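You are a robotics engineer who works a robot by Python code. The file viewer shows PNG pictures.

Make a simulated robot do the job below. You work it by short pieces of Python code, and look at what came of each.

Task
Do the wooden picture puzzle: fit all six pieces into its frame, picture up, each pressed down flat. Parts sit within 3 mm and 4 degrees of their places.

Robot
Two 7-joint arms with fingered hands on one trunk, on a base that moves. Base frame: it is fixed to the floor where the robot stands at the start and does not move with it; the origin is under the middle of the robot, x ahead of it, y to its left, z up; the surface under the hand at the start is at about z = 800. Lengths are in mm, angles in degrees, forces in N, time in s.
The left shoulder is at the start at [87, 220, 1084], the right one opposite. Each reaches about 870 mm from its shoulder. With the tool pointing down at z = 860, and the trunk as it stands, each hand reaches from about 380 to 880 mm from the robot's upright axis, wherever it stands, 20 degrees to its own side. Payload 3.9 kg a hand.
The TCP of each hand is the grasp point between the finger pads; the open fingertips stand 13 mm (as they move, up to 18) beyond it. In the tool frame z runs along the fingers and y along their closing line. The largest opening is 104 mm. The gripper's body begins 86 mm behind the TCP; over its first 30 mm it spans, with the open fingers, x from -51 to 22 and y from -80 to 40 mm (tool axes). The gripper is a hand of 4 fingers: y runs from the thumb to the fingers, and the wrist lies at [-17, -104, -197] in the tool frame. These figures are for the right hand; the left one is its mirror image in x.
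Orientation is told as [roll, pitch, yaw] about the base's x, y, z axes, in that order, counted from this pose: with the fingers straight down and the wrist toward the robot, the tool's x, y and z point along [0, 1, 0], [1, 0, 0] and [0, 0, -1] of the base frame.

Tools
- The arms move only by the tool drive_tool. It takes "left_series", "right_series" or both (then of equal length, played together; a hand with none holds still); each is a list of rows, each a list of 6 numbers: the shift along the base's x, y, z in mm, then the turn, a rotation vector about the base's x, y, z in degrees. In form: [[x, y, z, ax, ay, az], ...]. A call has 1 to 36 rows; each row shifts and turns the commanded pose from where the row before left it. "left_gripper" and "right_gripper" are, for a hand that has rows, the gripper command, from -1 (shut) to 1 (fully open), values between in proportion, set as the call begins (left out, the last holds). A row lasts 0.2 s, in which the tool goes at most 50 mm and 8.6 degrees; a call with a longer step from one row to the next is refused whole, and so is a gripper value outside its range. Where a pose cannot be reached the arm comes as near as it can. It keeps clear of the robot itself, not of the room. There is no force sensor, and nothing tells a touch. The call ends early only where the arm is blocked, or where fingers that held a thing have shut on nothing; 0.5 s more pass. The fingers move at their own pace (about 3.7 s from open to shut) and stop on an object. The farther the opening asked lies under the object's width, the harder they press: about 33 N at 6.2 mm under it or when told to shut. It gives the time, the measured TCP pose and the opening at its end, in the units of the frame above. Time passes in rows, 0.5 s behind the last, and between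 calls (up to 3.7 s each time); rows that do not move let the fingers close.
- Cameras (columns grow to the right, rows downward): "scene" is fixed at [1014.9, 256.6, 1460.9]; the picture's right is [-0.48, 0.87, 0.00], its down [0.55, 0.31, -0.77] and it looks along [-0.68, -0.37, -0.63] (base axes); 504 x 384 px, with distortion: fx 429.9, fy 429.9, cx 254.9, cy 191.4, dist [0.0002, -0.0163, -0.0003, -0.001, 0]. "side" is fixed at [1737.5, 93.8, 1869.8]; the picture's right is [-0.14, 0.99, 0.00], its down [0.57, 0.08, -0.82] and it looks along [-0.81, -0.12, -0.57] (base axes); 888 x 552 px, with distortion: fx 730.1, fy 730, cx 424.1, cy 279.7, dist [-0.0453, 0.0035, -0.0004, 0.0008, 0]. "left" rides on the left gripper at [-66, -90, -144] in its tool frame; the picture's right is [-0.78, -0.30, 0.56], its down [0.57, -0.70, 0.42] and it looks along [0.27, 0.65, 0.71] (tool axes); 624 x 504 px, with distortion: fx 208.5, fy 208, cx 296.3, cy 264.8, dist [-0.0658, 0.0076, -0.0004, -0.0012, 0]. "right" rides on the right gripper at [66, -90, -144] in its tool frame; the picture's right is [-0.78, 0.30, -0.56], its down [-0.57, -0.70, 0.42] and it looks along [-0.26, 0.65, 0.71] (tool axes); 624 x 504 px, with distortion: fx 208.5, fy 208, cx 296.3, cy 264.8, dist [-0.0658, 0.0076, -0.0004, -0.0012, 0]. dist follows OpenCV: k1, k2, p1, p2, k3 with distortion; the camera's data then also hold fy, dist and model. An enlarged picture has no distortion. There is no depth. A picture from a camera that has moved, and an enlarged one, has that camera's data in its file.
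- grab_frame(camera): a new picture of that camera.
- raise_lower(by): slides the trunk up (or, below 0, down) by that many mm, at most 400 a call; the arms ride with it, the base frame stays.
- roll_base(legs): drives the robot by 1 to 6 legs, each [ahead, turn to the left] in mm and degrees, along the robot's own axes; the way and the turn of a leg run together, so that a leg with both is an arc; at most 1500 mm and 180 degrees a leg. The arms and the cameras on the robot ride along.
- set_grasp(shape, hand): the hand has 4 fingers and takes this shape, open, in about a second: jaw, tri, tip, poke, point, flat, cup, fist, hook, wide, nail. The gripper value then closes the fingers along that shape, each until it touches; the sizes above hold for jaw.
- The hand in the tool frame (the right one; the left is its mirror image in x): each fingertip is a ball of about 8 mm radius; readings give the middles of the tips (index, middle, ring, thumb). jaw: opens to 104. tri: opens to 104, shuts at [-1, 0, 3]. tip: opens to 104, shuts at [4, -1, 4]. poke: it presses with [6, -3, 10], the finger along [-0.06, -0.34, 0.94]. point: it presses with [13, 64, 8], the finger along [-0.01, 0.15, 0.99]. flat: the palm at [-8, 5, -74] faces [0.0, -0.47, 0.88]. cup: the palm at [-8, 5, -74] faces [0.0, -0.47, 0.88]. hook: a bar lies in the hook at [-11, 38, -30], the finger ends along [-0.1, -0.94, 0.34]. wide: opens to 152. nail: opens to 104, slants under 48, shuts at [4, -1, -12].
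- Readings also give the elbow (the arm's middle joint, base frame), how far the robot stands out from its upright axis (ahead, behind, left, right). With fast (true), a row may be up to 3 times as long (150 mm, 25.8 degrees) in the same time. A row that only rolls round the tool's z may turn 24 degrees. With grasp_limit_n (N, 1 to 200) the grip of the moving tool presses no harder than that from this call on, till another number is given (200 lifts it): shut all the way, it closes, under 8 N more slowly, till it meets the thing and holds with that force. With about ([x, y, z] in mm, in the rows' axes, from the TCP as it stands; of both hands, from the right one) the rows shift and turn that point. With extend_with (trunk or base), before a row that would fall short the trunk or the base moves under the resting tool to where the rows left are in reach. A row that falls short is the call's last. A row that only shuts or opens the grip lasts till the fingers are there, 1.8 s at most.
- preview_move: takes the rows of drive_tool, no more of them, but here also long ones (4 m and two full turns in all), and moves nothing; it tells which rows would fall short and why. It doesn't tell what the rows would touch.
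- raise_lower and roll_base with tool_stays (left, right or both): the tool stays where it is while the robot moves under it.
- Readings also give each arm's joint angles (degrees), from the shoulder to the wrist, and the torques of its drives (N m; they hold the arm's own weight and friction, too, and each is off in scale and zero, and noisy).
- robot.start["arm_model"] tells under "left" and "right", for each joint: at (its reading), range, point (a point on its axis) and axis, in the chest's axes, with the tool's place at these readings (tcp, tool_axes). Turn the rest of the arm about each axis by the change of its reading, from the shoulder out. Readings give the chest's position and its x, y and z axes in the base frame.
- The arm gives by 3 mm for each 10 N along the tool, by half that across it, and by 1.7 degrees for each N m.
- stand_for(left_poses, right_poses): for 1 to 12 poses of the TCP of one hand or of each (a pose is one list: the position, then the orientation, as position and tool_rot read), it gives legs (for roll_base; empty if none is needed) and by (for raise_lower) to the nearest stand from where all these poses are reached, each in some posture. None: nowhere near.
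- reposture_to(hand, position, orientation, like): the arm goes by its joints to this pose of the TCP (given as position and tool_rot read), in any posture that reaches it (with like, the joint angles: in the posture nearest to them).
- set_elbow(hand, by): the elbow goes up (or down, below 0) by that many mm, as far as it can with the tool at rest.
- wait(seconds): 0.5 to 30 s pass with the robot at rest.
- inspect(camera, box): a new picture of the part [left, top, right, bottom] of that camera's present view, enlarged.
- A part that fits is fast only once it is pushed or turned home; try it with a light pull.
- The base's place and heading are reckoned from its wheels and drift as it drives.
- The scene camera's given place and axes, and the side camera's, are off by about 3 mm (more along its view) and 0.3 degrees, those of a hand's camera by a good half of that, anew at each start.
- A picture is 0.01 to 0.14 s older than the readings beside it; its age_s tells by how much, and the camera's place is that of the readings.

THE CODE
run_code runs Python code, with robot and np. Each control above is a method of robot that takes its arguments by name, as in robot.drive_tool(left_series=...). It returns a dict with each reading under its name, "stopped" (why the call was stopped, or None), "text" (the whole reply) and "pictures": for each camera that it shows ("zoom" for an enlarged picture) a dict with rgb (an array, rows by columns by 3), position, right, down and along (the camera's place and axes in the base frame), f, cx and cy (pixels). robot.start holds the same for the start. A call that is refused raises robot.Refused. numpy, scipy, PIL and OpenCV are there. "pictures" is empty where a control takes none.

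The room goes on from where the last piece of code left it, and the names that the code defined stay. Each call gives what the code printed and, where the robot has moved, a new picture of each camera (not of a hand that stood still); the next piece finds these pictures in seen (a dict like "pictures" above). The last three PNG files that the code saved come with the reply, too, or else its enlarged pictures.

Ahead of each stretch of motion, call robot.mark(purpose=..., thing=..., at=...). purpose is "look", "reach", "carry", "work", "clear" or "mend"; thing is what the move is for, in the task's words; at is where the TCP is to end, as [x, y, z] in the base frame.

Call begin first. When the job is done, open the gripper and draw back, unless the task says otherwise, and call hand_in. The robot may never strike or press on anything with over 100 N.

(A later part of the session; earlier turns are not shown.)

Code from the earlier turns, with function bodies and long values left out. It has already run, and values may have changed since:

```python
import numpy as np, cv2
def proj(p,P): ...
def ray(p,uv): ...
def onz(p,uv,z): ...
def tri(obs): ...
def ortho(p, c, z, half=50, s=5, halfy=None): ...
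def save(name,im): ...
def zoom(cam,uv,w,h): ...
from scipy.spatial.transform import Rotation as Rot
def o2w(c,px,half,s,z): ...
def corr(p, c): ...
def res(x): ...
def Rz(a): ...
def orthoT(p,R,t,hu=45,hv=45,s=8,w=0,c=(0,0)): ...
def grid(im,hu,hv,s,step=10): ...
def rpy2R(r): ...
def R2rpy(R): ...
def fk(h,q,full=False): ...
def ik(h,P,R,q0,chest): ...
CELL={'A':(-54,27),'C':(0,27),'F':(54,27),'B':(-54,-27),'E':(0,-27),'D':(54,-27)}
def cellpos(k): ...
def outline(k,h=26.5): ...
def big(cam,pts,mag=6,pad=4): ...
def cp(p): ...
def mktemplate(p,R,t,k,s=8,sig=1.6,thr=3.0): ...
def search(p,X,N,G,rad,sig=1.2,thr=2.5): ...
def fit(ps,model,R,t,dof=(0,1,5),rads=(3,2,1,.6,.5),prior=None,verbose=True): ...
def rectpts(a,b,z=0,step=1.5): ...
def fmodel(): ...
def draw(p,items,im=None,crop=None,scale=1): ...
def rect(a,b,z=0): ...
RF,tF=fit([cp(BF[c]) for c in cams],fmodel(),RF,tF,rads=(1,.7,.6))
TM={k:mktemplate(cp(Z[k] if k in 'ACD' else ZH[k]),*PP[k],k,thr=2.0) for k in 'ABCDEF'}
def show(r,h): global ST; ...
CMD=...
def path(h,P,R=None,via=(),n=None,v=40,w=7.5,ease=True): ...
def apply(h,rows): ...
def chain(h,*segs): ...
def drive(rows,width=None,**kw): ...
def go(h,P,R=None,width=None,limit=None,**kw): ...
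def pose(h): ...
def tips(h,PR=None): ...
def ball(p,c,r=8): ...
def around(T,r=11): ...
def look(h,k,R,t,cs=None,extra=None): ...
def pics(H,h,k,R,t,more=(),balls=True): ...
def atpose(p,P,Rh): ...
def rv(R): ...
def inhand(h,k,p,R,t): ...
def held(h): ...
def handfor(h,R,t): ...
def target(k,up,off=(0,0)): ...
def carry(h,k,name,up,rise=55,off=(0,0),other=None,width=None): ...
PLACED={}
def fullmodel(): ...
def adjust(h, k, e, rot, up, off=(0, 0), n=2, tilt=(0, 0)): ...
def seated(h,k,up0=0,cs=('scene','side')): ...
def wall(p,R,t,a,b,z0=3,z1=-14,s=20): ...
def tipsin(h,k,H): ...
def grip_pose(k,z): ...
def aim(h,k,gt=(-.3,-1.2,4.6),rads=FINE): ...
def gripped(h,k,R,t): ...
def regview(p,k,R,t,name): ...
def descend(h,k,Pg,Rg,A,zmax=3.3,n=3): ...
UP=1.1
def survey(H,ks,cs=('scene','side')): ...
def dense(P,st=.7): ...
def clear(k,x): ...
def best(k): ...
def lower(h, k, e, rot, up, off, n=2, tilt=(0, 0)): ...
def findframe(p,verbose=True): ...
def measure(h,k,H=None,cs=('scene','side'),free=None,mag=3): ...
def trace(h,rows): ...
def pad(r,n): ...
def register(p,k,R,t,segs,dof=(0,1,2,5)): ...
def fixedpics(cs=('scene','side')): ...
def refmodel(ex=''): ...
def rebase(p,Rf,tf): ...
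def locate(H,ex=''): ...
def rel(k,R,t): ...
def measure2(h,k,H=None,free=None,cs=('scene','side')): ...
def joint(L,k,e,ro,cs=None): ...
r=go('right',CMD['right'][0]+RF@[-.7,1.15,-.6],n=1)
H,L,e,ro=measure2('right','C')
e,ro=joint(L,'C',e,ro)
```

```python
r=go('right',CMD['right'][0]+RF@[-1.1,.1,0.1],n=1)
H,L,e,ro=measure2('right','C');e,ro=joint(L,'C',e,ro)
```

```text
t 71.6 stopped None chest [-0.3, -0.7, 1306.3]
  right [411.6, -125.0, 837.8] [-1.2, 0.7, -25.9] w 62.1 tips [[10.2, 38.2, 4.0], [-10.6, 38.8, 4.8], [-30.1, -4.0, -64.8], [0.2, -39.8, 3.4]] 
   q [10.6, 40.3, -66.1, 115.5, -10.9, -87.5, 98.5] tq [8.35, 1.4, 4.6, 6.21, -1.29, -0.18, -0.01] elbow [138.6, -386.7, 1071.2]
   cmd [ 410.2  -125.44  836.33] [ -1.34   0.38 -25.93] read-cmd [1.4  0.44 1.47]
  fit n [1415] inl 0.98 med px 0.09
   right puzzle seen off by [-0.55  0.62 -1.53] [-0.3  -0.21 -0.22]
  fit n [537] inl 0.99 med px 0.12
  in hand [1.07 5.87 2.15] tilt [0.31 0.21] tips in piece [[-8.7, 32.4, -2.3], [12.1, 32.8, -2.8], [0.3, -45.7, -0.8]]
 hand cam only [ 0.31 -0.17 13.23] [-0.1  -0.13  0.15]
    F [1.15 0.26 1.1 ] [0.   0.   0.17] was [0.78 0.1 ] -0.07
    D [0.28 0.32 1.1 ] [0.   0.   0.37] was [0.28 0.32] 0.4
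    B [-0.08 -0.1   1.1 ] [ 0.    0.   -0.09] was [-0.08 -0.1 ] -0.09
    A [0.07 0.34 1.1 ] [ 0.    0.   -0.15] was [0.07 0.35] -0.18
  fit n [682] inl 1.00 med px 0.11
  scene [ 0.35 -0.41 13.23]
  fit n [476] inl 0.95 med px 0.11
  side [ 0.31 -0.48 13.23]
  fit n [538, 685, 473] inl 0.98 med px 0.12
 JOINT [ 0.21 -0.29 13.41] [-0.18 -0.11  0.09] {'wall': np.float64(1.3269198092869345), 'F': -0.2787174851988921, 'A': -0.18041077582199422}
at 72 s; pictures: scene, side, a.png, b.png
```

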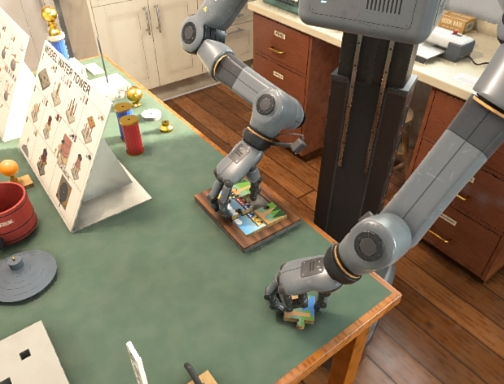

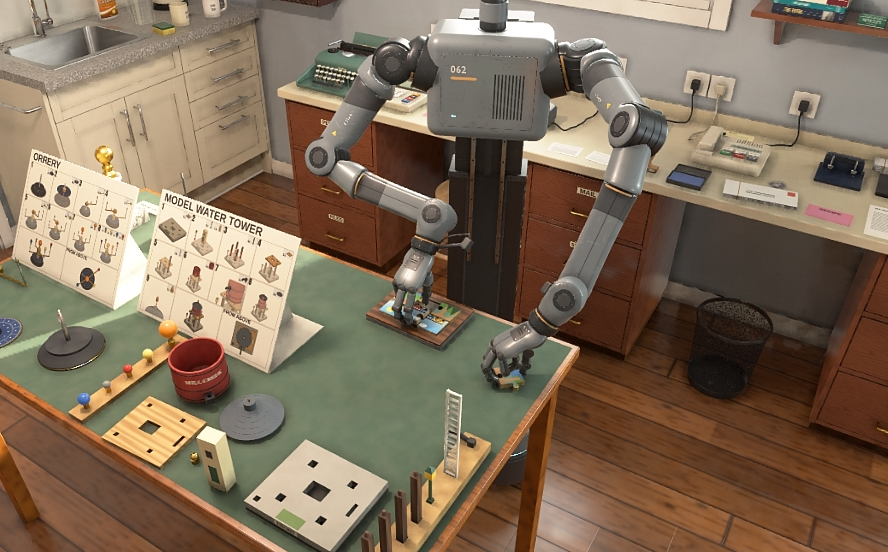

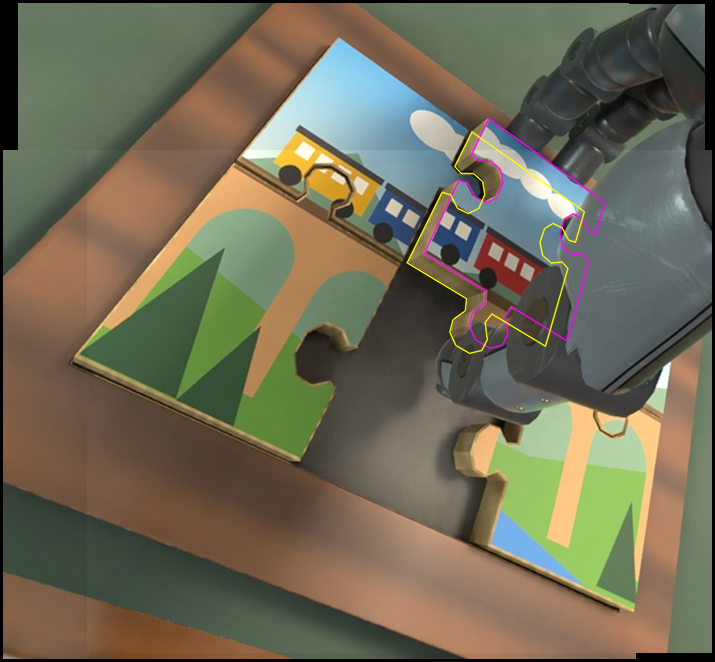

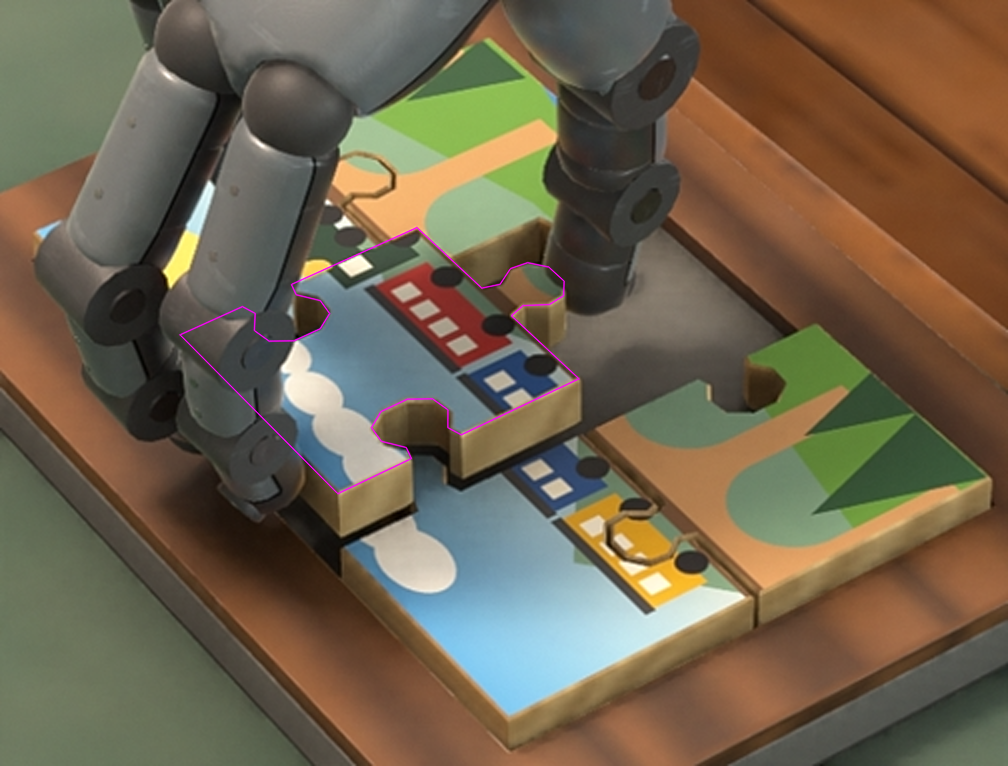

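```python
Ps=CMD['right'][0]
r=drive({'right':chain('right',dict(P=Ps+RF@[-.3,.35,-1],n=1),dict(P=Ps+RF@[-.3,.35,-3.5],n=1))})
H,L,e,ro=measure2('right','C');e,ro=joint(L,'C',e,ro)
```

```text
t 72.3 stopped None chest [-0.3, -0.8, 1306.3]
  right [410.8, -123.9, 833.1] [-1.2, 0.7, -25.9] w 62.1 tips [[10.2, 38.2, 4.0], [-10.6, 38.8, 4.8], [-30.1, -4.0, -64.8], [0.2, -39.8, 3.4]] 
   q [10.6, 40.1, -66.3, 114.9, -11.1, -87.1, 98.7] tq [7.61, 2.26, 4.37, 6.42, -1.44, -0.05, 0.05] elbow [133.7, -387.0, 1075.2]
   cmd [ 410.64 -125.32  832.83] [ -1.34   0.38 -25.93] read-cmd [0.16 1.42 0.27]
  fit n [1418] inl 0.99 med px 0.08
   right puzzle seen off by [-0.36  0.84 -1.63] [-0.27 -0.24 -0.19]
  fit n [537] inl 0.98 med px 0.13
  in hand [1.09 5.86 2.14] tilt [0.34 0.17] tips in piece [[-8.7, 32.4, -2.3], [12.1, 32.8, -2.8], [0.3, -45.7, -0.8]]
 hand cam only [0.26 0.08 9.83] [-0.17 -0.19  0.1 ]
    F [0.71 0.13 1.1 ] [0.   0.   0.21] was [0.78 0.1 ] -0.07
    D [0.29 0.32 1.1 ] [0.   0.   0.36] was [0.28 0.32] 0.4
    B [-0.08 -0.1   1.1 ] [ 0.    0.   -0.09] was [-0.08 -0.1 ] -0.09
    A [0.07 0.34 1.1 ] [ 0.    0.   -0.13] was [0.07 0.35] -0.18
  fit n [683] inl 0.99 med px 0.10
  scene [ 0.35 -0.16  9.83]
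  fit n [475] inl 0.94 med px 0.11
  side [ 0.25 -0.3   9.83]
  fit n [536, 687, 475] inl 0.98 med px 0.12
 JOINT [ 0.15 -0.05 10.03] [-0.23 -0.15  0.08] {'wall': np.float64(1.0881623410176573), 'F': -0.1047686725205228, 'A': 0.060517047047534925}
at 72 s; pictures: scene, right, side, a.png, b.png
```

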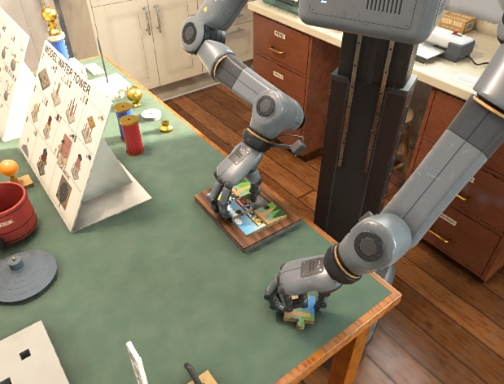

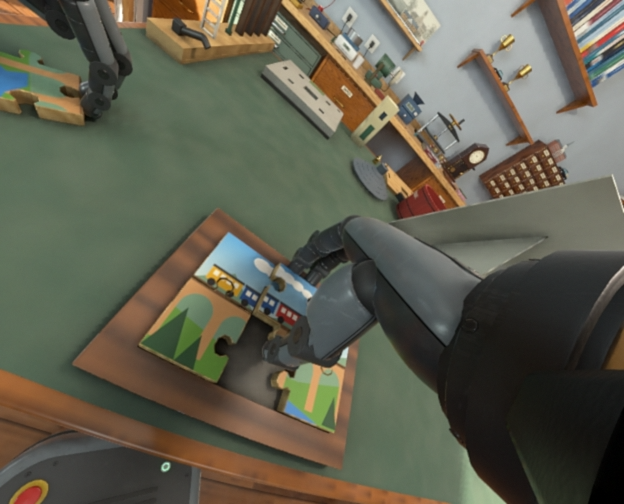

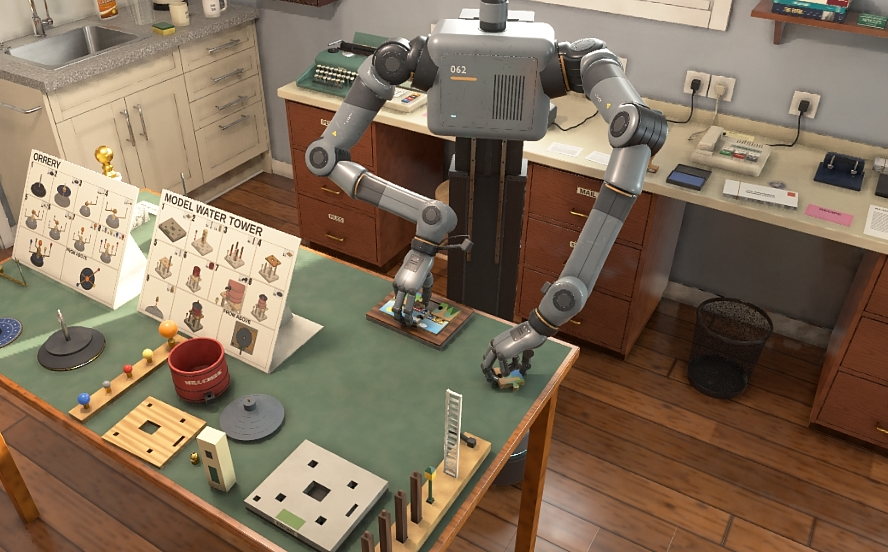

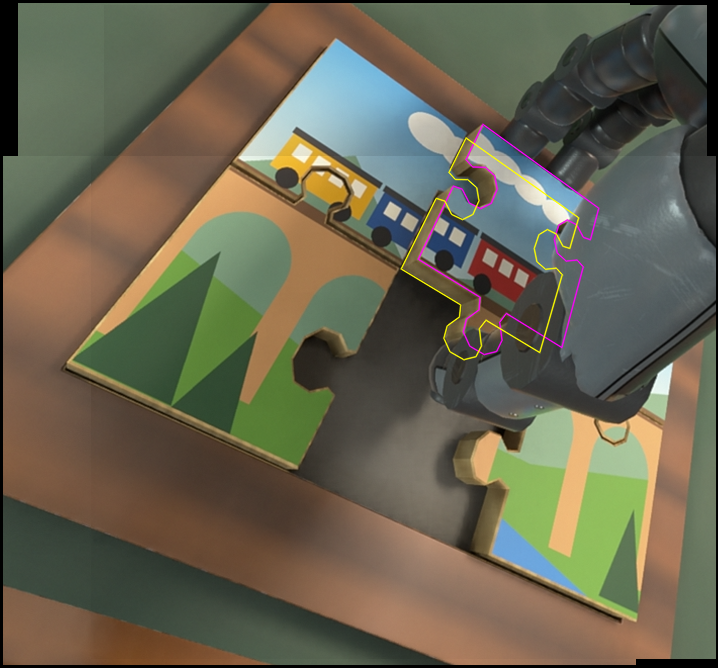

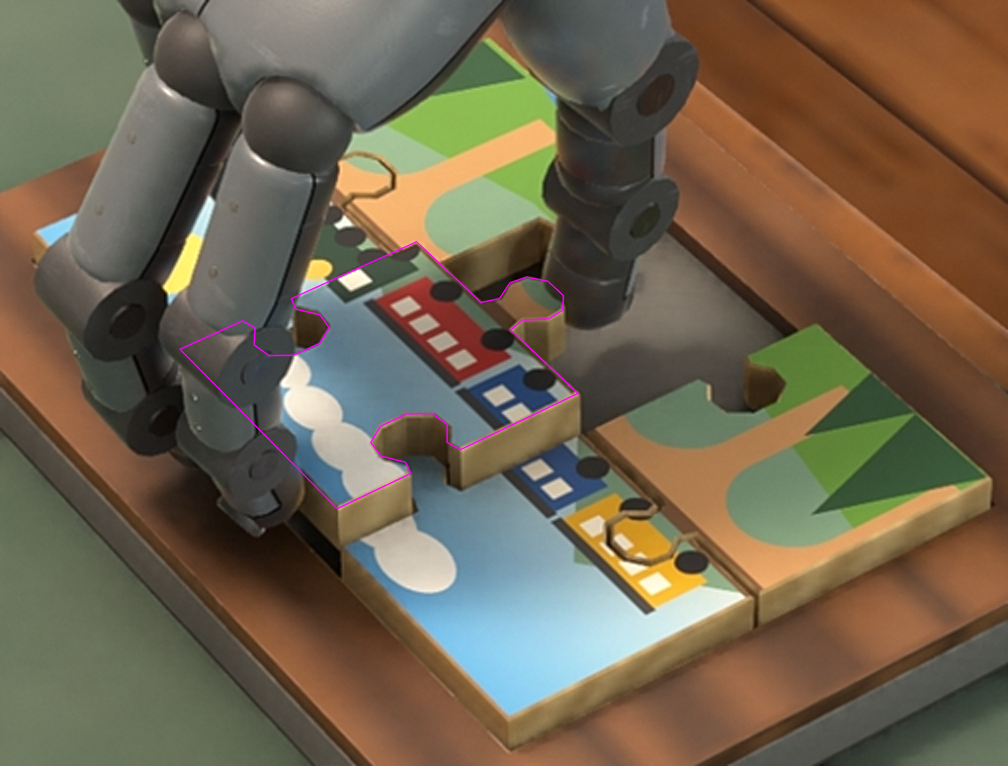

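```python
r=go('right',CMD['right'][0]+RF@[0,.1,-3.3],n=1)
H,L,e,ro=measure2('right','C');e,ro=joint(L,'C',e,ro)
if abs(e[0]-.3)<.8 and abs(e[1])<.75 and e[2]<7.6:
    robot.mark(purpose='clear',thing='puzzle piece with the red carriage',at=(CMD['right'][0]+[0,0,20]).round(1).tolist())
    r=drive({'right':np.zeros((1,6))},{'right':74})
    H,L,e,ro=measure2('right','C',free=1.1);e,ro=joint(L,'C',e,ro)
```

```text
t 72.8 stopped None chest [-0.2, -0.7, 1306.3]
  right [411.5, -123.8, 830.9] [-1.3, 0.8, -26.0] w 62.1 tips [[10.2, 38.2, 4.0], [-10.6, 38.8, 4.8], [-30.1, -4.0, -64.8], [0.2, -39.8, 3.4]] 
   q [10.6, 39.9, -66.4, 114.2, -11.2, -86.7, 98.8] tq [7.55, 1.29, 4.51, 6.53, -1.44, -0.02, 0.05] elbow [136.0, -383.9, 1075.2]
   cmd [ 410.73 -125.36  829.53] [ -1.34   0.38 -25.93] read-cmd [0.77 1.56 1.37]
  fit n [1420] inl 0.96 med px 0.08
   right puzzle seen off by [-1.38  0.69 -1.53] [-0.23 -0.25 -0.17]
  fit n [540] inl 0.98 med px 0.13
  in hand [1.13 5.77 2.02] tilt [0.35 0.12] tips in piece [[-8.6, 32.5, -2.4], [12.2, 32.9, -2.9], [0.4, -45.6, -1.0]]
 hand cam only [-0.36  0.92  6.56] [-0.2  -0.25  0.09]
    F [0.39 0.33 1.1 ] [ 0.    0.   -0.36] was [0.78 0.1 ] -0.07
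    D [0.28 0.32 1.1 ] [0.   0.   0.36] was [0.28 0.32] 0.4
    B [-0.08 -0.1   1.1 ] [ 0.   0.  -0.1] was [-0.08 -0.1 ] -0.09
    A [0.07 0.34 1.1 ] [ 0.    0.   -0.15] was [0.07 0.35] -0.18
  fit n [689] inl 0.99 med px 0.12
  scene [-0.36  0.85  6.56]
  fit n [487] inl 0.93 med px 0.12
  side [-0.4   0.77  6.56]
  fit n [539, 687, 485] inl 0.97 med px 0.12
 JOINT [-0.41  0.88  6.63] [-0.21 -0.25  0.05] {'wall': np.float64(0.1776329540650039), 'F': -0.9141294864381534, 'A': 0.10782886252046904}
at 73 s; pictures: scene, right, side, a.png, b.png
```

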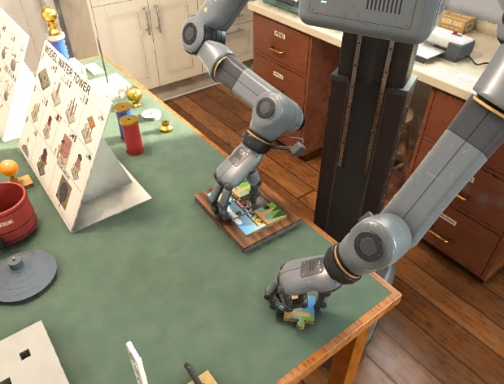

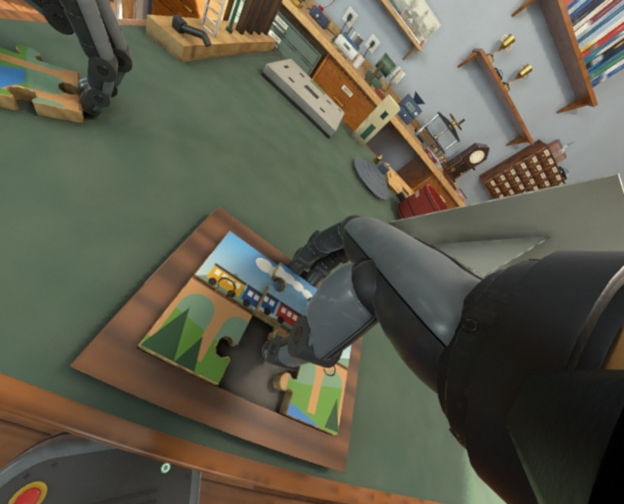

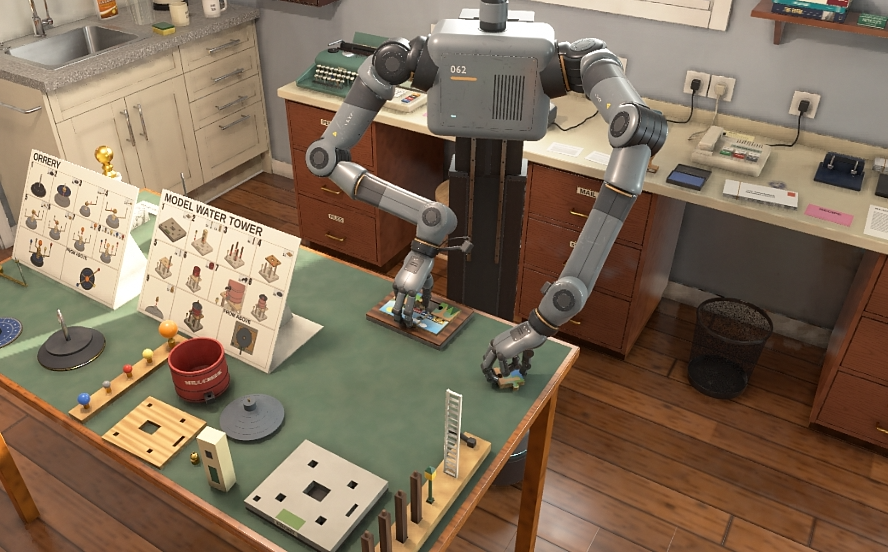

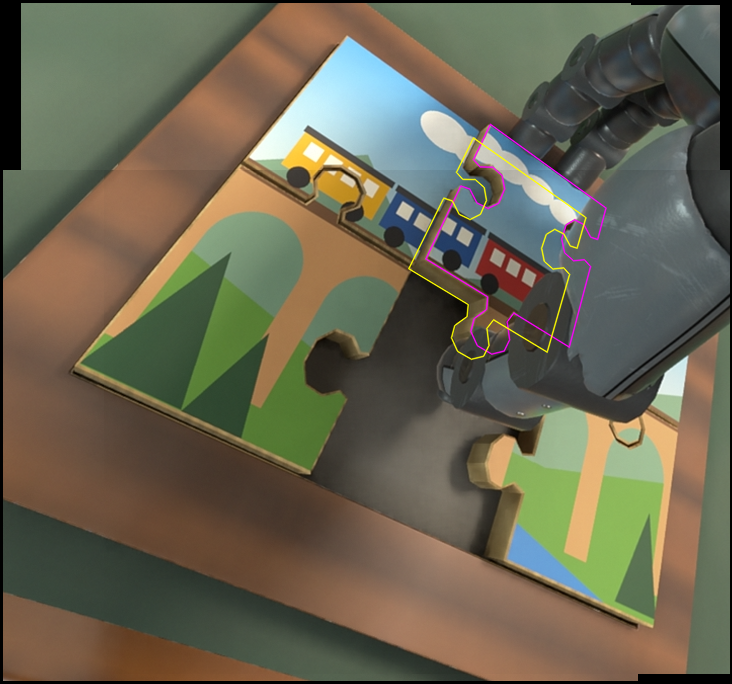

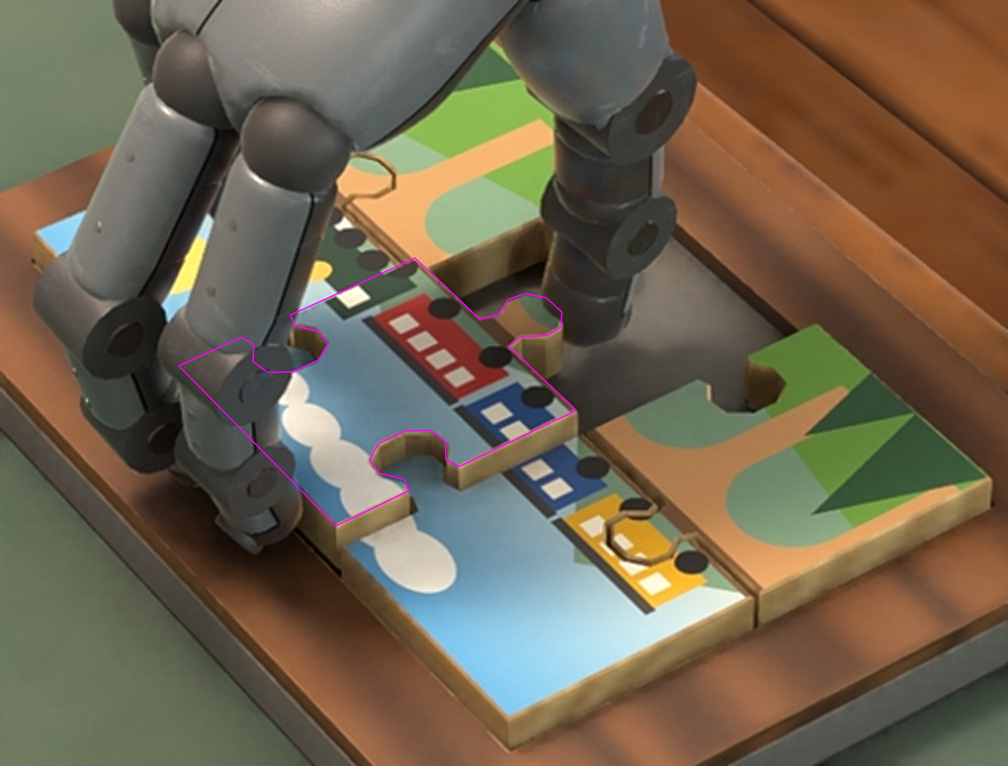

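```python
r=go('right',CMD['right'][0]+RF@[.4,-.6,-.1],n=1)
H,L,e,ro=measure2('right','C');e,ro=joint(L,'C',e,ro)
if abs(e[0]-.2)<.8 and abs(e[1])<.75 and e[2]<7.6:
    robot.mark(purpose='clear',thing='puzzle piece with the red carriage',at=(CMD['right'][0]+[0,0,20]).round(1).tolist())
    r=drive({'right':np.zeros((1,6))},{'right':74})
    H,L,e,ro=measure2('right','C',free=1.1);e,ro=joint(L,'C',e,ro)
```

```text
t 73.3 stopped None chest [-0.3, -0.7, 1306.3]
  right [410.9, -125.4, 830.1] [-1.2, 0.7, -25.9] w 62.1 tips [[10.2, 38.2, 4.0], [-10.6, 38.8, 4.8], [-30.1, -4.0, -64.8], [0.2, -39.8, 3.4]] 
   q [10.5, 40.0, -66.4, 114.3, -11.3, -86.6, 98.8] tq [7.47, 2.22, 4.34, 6.53, -1.35, -0.06, 0.05] elbow [136.5, -386.5, 1073.7]
   cmd [ 410.02 -125.47  829.43] [ -1.34   0.38 -25.93] read-cmd [0.88 0.07 0.67]
  fit n [1416] inl 0.96 med px 0.08
   right puzzle seen off by [-1.23  0.77 -1.62] [-0.3  -0.23 -0.2 ]
  fit n [538] inl 0.98 med px 0.12
  in hand [1.12 5.82 2.06] tilt [0.3  0.13] tips in piece [[-8.6, 32.5, -2.4], [12.2, 32.8, -2.8], [0.4, -45.6, -0.9]]
 hand cam only [0.19 0.28 6.5 ] [-0.21 -0.12  0.12]
    F [0.06 0.16 1.1 ] [ 0.    0.   -0.03] was [0.78 0.1 ] -0.07
    D [0.28 0.32 1.1 ] [0.   0.   0.39] was [0.28 0.32] 0.4
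    B [-0.08 -0.1   1.1 ] [ 0.   0.  -0.1] was [-0.08 -0.1 ] -0.09
    A [0.08 0.34 1.1 ] [ 0.    0.   -0.15] was [0.07 0.35] -0.18
  fit n [688] inl 0.99 med px 0.11
  scene [0.13 0.21 6.5 ]
  fit n [486] inl 0.93 med px 0.10
  side [0.11 0.12 6.5 ]
  fit n [539, 688, 486] inl 0.97 med px 0.13
 JOINT [0.12 0.23 6.57] [-0.2  -0.11  0.08] {'wall': np.float64(0.8080485953154408), 'F': -0.10072003866386718, 'A': 0.3159058820355146}
t 74.6 stopped None chest [-0.3, -0.7, 1306.3]
  right [411.4, -124.9, 831.3] [-1.2, 0.7, -25.9] w 73.4 tips [[10.5, 44.4, 4.0], [-11.2, 45.2, 4.7], [-30.8, -7.1, -57.0], [0.3, -45.5, 3.2]] 
   q [10.5, 39.9, -66.4, 114.2, -11.4, -86.7, 98.9] tq [7.79, 1.3, 4.36, 6.28, -1.3, -0.13, 0.02] elbow [137.3, -386.8, 1073.1]
   cmd [ 410.02 -125.47  829.43] [ -1.34   0.38 -25.93] read-cmd [1.38 0.57 1.87]
  fit n [1407] inl 0.97 med px 0.07
   right puzzle seen off by [-0.81  0.18 -1.48] [-0.25 -0.2  -0.19]
  fit n [559] inl 0.98 med px 0.14
 hand cam only [0.82 0.01 1.04] [ 0.21 -0.03  0.14]
    F [0.57 0.31 1.1 ] [ 0.    0.   -0.03] was [0.78 0.1 ] -0.07
    D [0.29 0.32 1.1 ] [0.   0.   0.36] was [0.28 0.32] 0.4
    B [-0.08 -0.09  1.1 ] [ 0.   0.  -0.1] was [-0.08 -0.1 ] -0.09
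    A [0.08 0.34 1.1 ] [ 0.    0.   -0.18] was [0.07 0.35] -0.18
  fit n [691] inl 0.99 med px 0.10
  scene [ 0.86 -0.19  1.04]
  fit n [499] inl 0.91 med px 0.13
  side [ 0.82 -0.3   1.04]
  fit n [557, 691, 498] inl 0.97 med px 0.13
 JOINT [ 0.72 -0.09  1.21] [ 0.15 -0.02  0.11] {'wall': np.float64(1.1239385803628892), 'F': 0.1610218432993085, 'A': -0.28486491694418353}
at 75 s; pictures: scene, right, side, a.png, b.png
```

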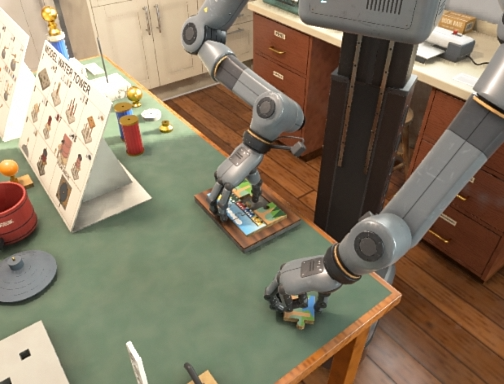

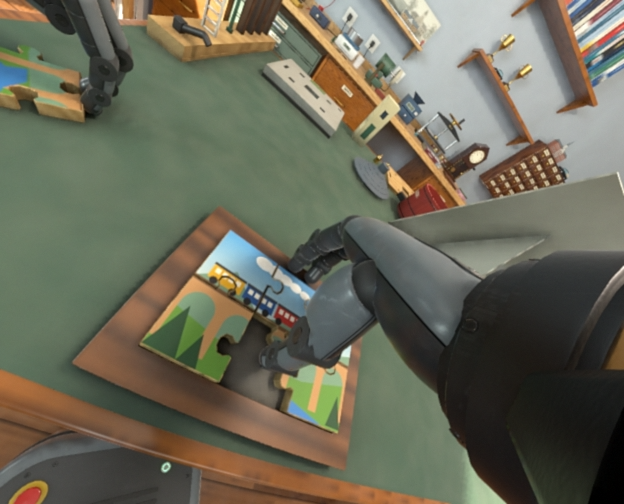

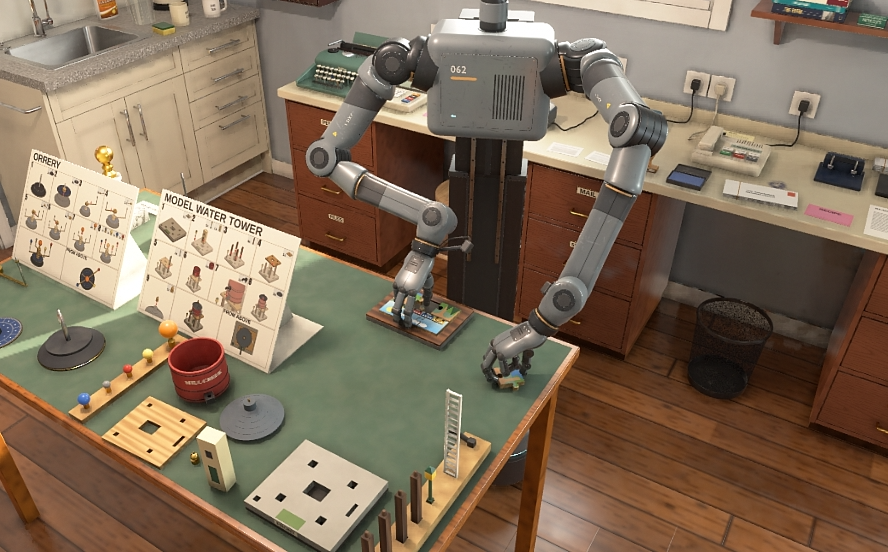

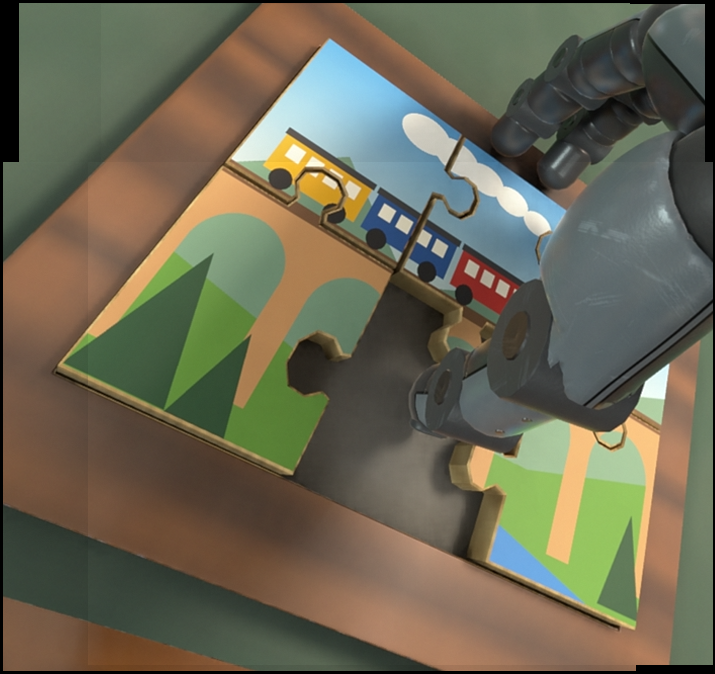

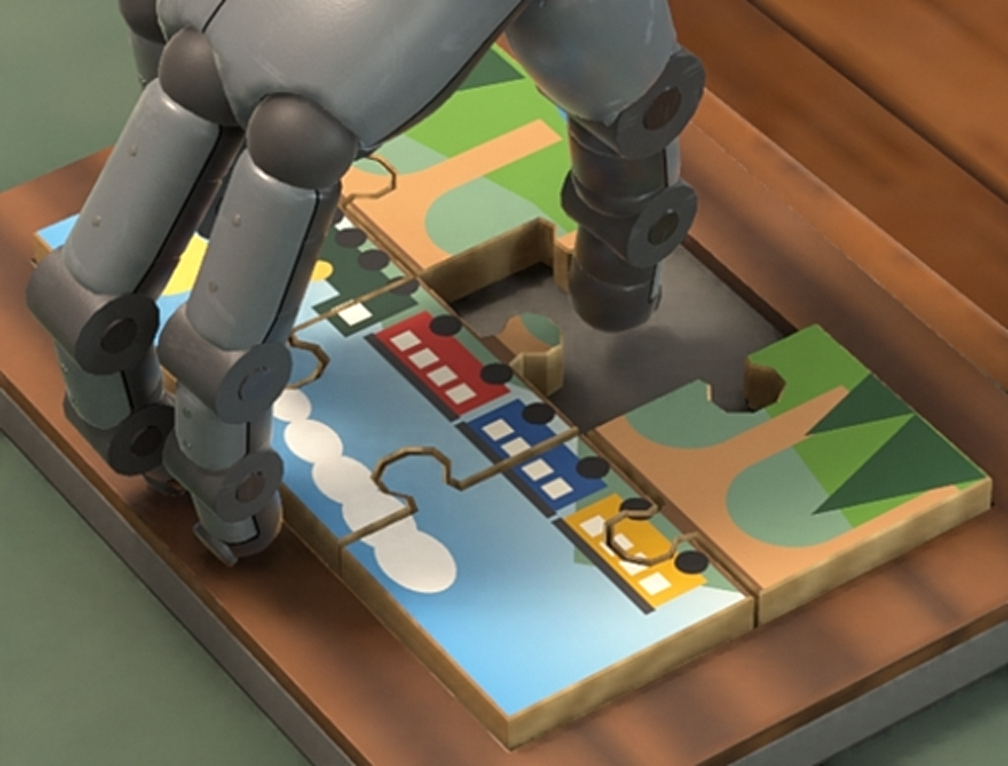

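```python
PLACED['C']=(Rz(.11),np.r_[np.add(CELL['C'],(.78,-.1)),6+UP])
Ps=CMD['right'][0];PK=np.array([350,-350,875.])
rowsR=chain('right',dict(P=Ps+[0,0,7],n=1),dict(P=Ps+[0,0,24],n=1),dict(P=PK,via=[Ps+[-5,-20,50]],v=42))
Rt=RF@Rot.from_rotvec([3,0,-.3],degrees=True).as_matrix();tt=target('E',17.5,(.35+2.2,-.5-.5))[1]
P,Rh=handfor('left',Rt,tt);Ps=CMD['left'][0]
rowsL=np.vstack([np.zeros((1,6)),chain('left',dict(P=Ps+[0,0,8],n=1),dict(P=P,R=Rh,via=[Ps+[0,0,60],P+[0,0,22]],v=32,w=7))])
n=max(len(rowsL),len(rowsR));a=trace('left',pad(rowsL,n));b=trace('right',pad(rowsR,n))
dm=np.linalg.norm(a[:,:,None]-b[:,None],axis=3).min((1,2));print(dm.round())
tx=robot.preview_move(left_series=pad(rowsL,n).tolist(),right_series=pad(rowsR,n).tolist())['text'];print(tx)
if 'every row' in tx and dm.min()>110:
    robot.mark(purpose='carry',thing='puzzle piece with the river',at=(P-[0,0,7]).round(1).tolist())
    r=drive({'left':rowsL,'right':rowsR})
    if not r['stopped']:
        H,L,e,ro=measure2('left','E');e,ro=joint(L,'E',e,ro)
```

```text
[220. 221. 230. 243. 246. 250. 255. 261. 248. 217. 187. 161. 140. 137.]
every row is in reach
left fingertips at the last pose, as now bent (base frame): [[388.0, -129.0, 840.0], [398.0, -110.0, 840.0], [372.0, -78.0, 907.0], [334.0, -91.0, 838.0]]
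right fingertips at the last pose, as now bent (base frame): [[396.0, -359.0, 872.0], [386.0, -379.0, 872.0], [332.0, -372.0, 934.0], [309.0, -329.0, 874.0]]
t 77.9 stopped None chest [-0.0, -0.7, 1306.5]
  left [364.2, -106.4, 841.0] [1.2, -2.7, -26.2] w 47.6 tips [[-9.7, 29.4, 4.2], [11.2, 30.0, 4.3], [30.6, -4.0, -63.8], [-0.2, -35.6, 3.6]] 
   q [37.8, 24.4, -94.5, 106.3, -6.3, -70.6, 84.3] tq [8.23, -0.89, 5.82, 7.27, -1.47, 0.22, 0.07] elbow [258.7, 295.6, 1091.8]
  right [351.2, -348.0, 876.4] [-1.2, 0.7, -25.9] w 74.1 tips [[10.5, 44.4, 4.0], [-11.2, 45.2, 4.7], [-29.9, -7.1, -55.0], [0.3, -45.5, 3.2]] 
   q [-16.9, 88.2, -45.0, 132.1, -6.5, -56.0, 110.5] tq [4.44, 8.76, 5.16, 3.63, -0.95, -0.27, 0.02] elbow [51.4, -511.3, 1274.2]
   cmd [ 366.17 -107.76  842.96] [  0.99  -2.51 -26.28] read-cmd [-1.97  1.36 -1.96]
   cmd [ 350. -350.  875.] [ -1.34   0.38 -25.93] read-cmd [1.2 2.  1.4]
  fit n [1299] inl 0.88 med px 0.17
   left puzzle seen off by [ 1.62 -2.57  1.04] [-0.04  0.15  0.14]
  fit n [177] inl 1.00 med px 0.07
  in hand [ 1.09 -0.94  3.97] tilt [-0.24  3.69] tips in piece [[11.2, 30.2, -1.0], [-9.7, 31.1, -0.8], [0.8, -34.7, 1.1]]
 hand cam only [ 0.79 -3.62 15.61] [ 3.81  0.32 -0.53]
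    F [0.68 0.12 1.1 ] [ 0.    0.   -0.34] was [0.78 0.1 ] -0.07
    D [0.31 0.29 1.1 ] [0.   0.   0.19] was [0.28 0.32] 0.4
    B [ 0.11 -0.    1.1 ] [ 0.    0.   -0.55] was [-0.08 -0.1 ] -0.09
    A [ 2.57 -5.    1.1 ] [ 0.    0.   10.19] was [0.07 0.35] -0.18
    C [ 1.07 -0.15  1.1 ] [0.   0.   0.02] was [ 0.78 -0.1 ] 0.11
  fit n [308] inl 1.00 med px 0.10
  scene [ 1.19 -3.98 15.61]
  fit n [293] inl 0.97 med px 0.16
  side [ 1.16 -4.13 15.61]
  fit n [177, 309, 291] inl 0.99 med px 0.10
 JOINT [ 0.93 -3.79 15.85] [ 3.99  0.48 -0.37] {'wall': np.float64(-2.8763904644582254), 'D': -3.2495085268195054, 'B': -3.091387299745305, 'C': -1.760408272388171}
at 78 s; pictures: scene, right, left, side, a.png, b.png
```

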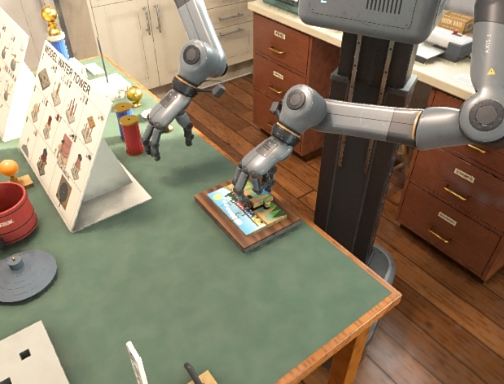

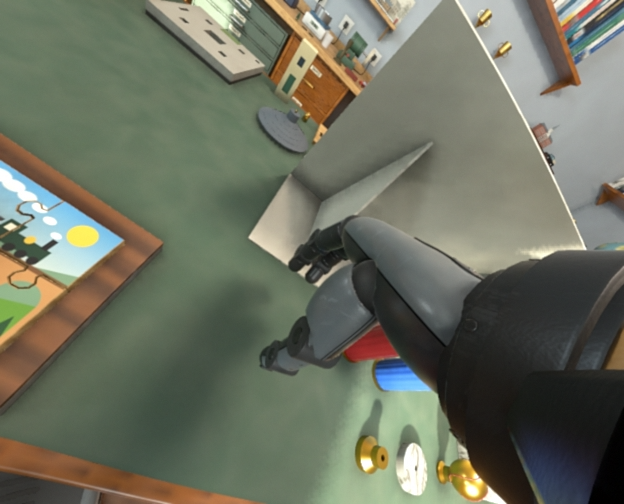

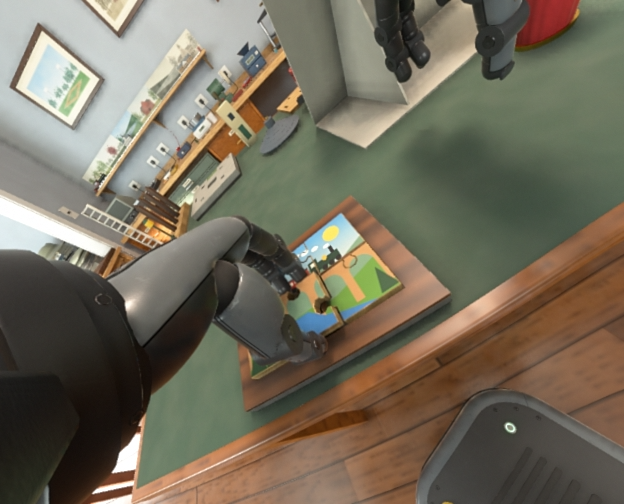

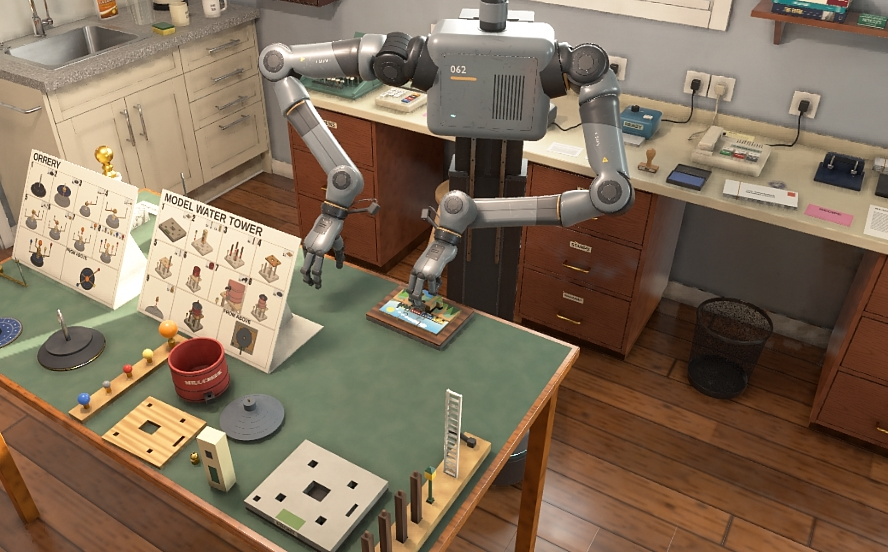

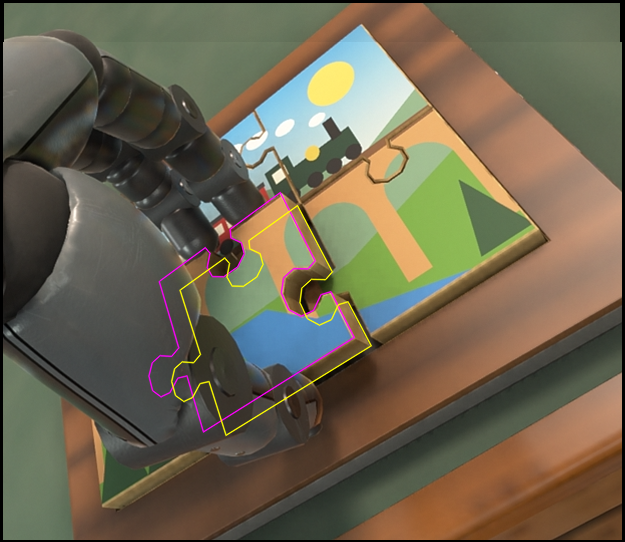

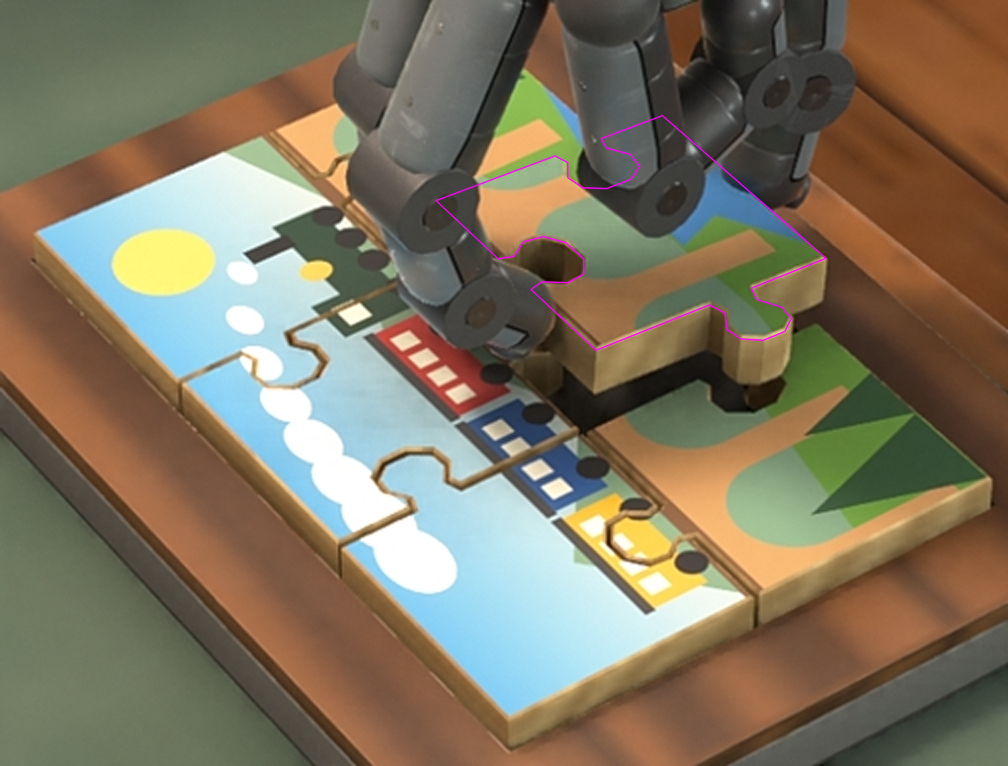

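```python
for j in 'FCAB':
    R,t=fit([L['scene'][0],L['side'][0]],TM[j],RF@PLACED[j][0],tF+RF@PLACED[j][1],rads=(1,.6,.4));print(j,*rel(j,R,t))
    if j in 'FC':
        R,t=fit([L['scene'][0],L['side'][0],L['left'][0]],TM[j],R,t,rads=(1,.6,.4));print('  all',*rel(j,R,t));PLACED[j]=(RF.T@R,RF.T@(t-tF))
H,L,e,ro=measure2('left','E',H);e,ro=joint(L,'E',e,ro);xb=best('E')
def bottom(e,ro): return e+Rot.from_rotvec(ro,degrees=True).as_matrix()@[0,0,-11]+[0,0,11]
print('bottom',bottom(e,ro))
```

```text
fit n [498, 513] inl 0.98 med px 0.10
F [0.47 0.2  1.1 ] [ 0.    0.   -0.25]
  fit n [497, 513, 511] inl 0.98 med px 0.15
  all [0.54 0.17 1.1 ] [ 0.    0.   -0.25]
  fit n [643, 635] inl 0.97 med px 0.12
C [ 0.79 -0.08  1.1 ] [0. 0. 0.]
  fit n [641, 635, 232] inl 0.93 med px 0.14
  all [ 0.82 -0.08  1.1 ] [ 0.    0.   -0.01]
  fit n [435, 419] inl 0.98 med px 0.14
A [0.05 0.35 1.1 ] [ 0.    0.   -0.25]
  fit n [490, 490] inl 0.99 med px 0.07
B [-0.24  0.    1.1 ] [ 0.   0.  -0.2]
  fit n [1297] inl 0.94 med px 0.11
   left puzzle seen off by [ 1.59 -2.7   0.99] [-0.11  0.33 -0.02]
  fit n [177] inl 1.00 med px 0.07
  in hand [ 1.07 -0.97  3.94] tilt [-0.2   3.69] tips in piece [[11.2, 30.2, -1.0], [-9.7, 31.1, -0.9], [0.8, -34.6, 1.0]]
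 hand cam only [ 0.82 -3.73 15.62] [ 3.95  0.43 -0.38]
    F [0.51 0.19 1.1 ] [ 0.    0.   -0.25] was [0.54 0.17] -0.25
    D [0.29 0.3  1.1 ] [0.   0.   0.29] was [0.28 0.32] 0.4
    B [-0.07 -0.15  1.1 ] [ 0.   0.  -0.3] was [-0.08 -0.1 ] -0.09
    A [ 2.16 -8.81  1.1 ] [ 0.    0.   22.04] was [0.07 0.35] -0.18
    C [ 0.89 -0.13  1.1 ] [0.   0.   0.12] was [ 0.82 -0.08] -0.01
  fit n [309] inl 0.99 med px 0.06
  scene [ 1.17 -3.92 15.62]
  fit n [291] inl 0.99 med px 0.12
  side [ 1.13 -4.08 15.62]
  fit n [177, 308, 292] inl 0.99 med px 0.10
 JOINT [ 0.94 -3.82 15.83] [ 4.    0.5  -0.38] {'wall': np.float64(-2.911421005528659), 'D': -3.2838822421743967, 'B': -3.1122512276341445, 'C': -1.8295994756654987}
best [0.5 0.  0.2] {'wall': np.float64(0.9876591845651248), 'D': 0.45570247462085733, 'B': 0.03597282372105365, 'C': 0.08380958839853933}
bottom [ 0.85 -3.05 15.86]
at 78 s; pictures: a.png, b.png
```

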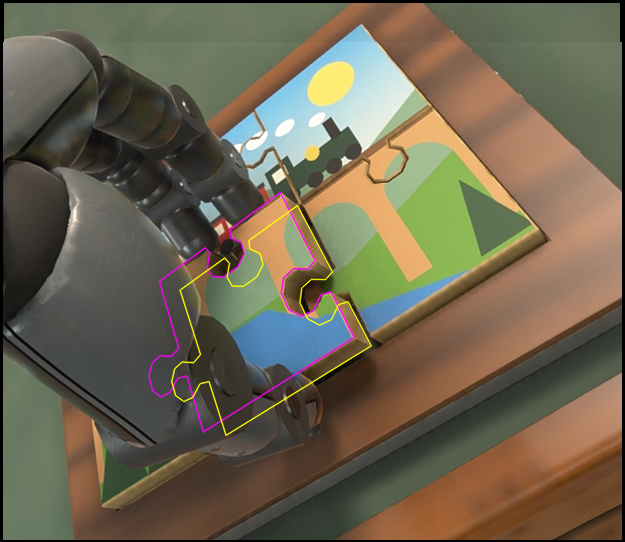

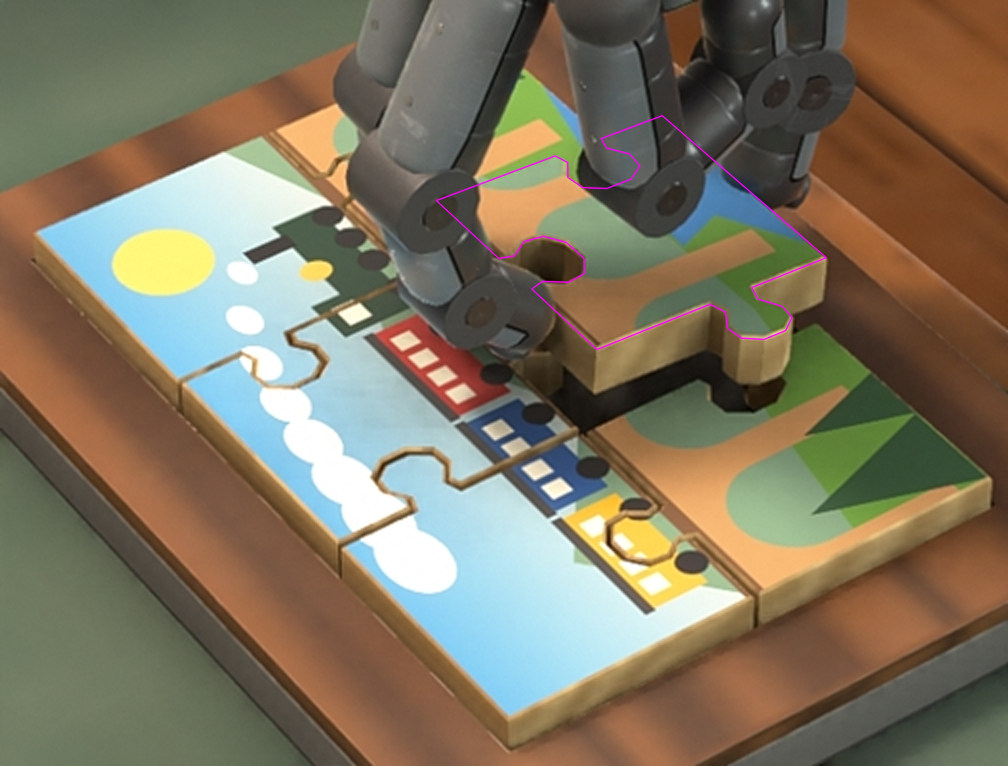

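```python
r=adjust('left','E',e,[.4,.35,-.35],14.4,off=(.42,-.75),n=2)
H,L,e,ro=measure2('left','E');e,ro=joint(L,'E',e,ro);b=bottom(e,ro);print('bottom',b,clear('E',np.r_[b[:2],ro[2]]))
```

```text
t 78.6 stopped None chest [-0.3, -1.0, 1306.5]
  left [368.6, -109.2, 841.2] [0.8, -2.4, -25.6] w 47.6 tips [[-9.7, 29.4, 4.2], [11.2, 30.0, 4.3], [30.6, -4.0, -63.8], [-0.2, -35.6, 3.6]] 
   q [37.8, 24.1, -93.9, 105.6, -5.6, -70.1, 84.3] tq [8.46, -1.38, 6.25, 6.79, -1.44, 0.2, 0.11] elbow [261.0, 295.8, 1089.7]
   cmd [ 369.21 -108.58  841.53] [  0.64  -2.12 -25.91] read-cmd [-0.61 -0.62 -0.33]
  fit n [1341] inl 0.93 med px 0.12
   left puzzle seen off by [ 0.74 -2.35  0.98] [-0.01  0.39 -0.14]
  fit n [178] inl 1.00 med px 0.07
  in hand [ 1.14 -0.91  4.04] tilt [0.12 3.31] tips in piece [[11.2, 30.2, -0.9], [-9.7, 31.0, -0.8], [0.9, -34.7, 1.1]]
 hand cam only [ 0.22  0.29 14.06] [3.66 0.06 0.09]
    F [0.5  0.19 1.1 ] [ 0.    0.   -0.24] was [0.54 0.17] -0.25
    D [0.29 0.3  1.1 ] [0.  0.  0.3] was [0.28 0.32] 0.4
    B [ 0.04 -0.04  1.1 ] [ 0.    0.   -0.52] was [-0.08 -0.1 ] -0.09
    A [ 5.97 -3.59  1.1 ] [ 0.    0.   11.27] was [0.07 0.35] -0.18
    C [ 0.9  -0.11  1.1 ] [0.   0.   0.04] was [ 0.82 -0.08] -0.01
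  fit n [305] inl 1.00 med px 0.05
  scene [ 0.4  -0.01 14.06]
  fit n [290] inl 0.97 med px 0.11
  side [ 0.35 -0.19 14.06]
  fit n [177, 306, 293] inl 0.97 med px 0.09
 JOINT [ 0.25  0.13 14.23] [3.66 0.03 0.17] {'wall': np.float64(1.1253337503532492), 'D': 0.2543576525907706, 'B': 0.04522679264390764, 'C': -0.05056364696950997}
bottom [ 0.25  0.83 14.26] {'wall': np.float64(1.827274380930632), 'D': -0.34342507626878854, 'B': -0.5492175950627752, 'C': -0.04849959162597882}
at 79 s; pictures: scene, left, side, a.png, b.png
```

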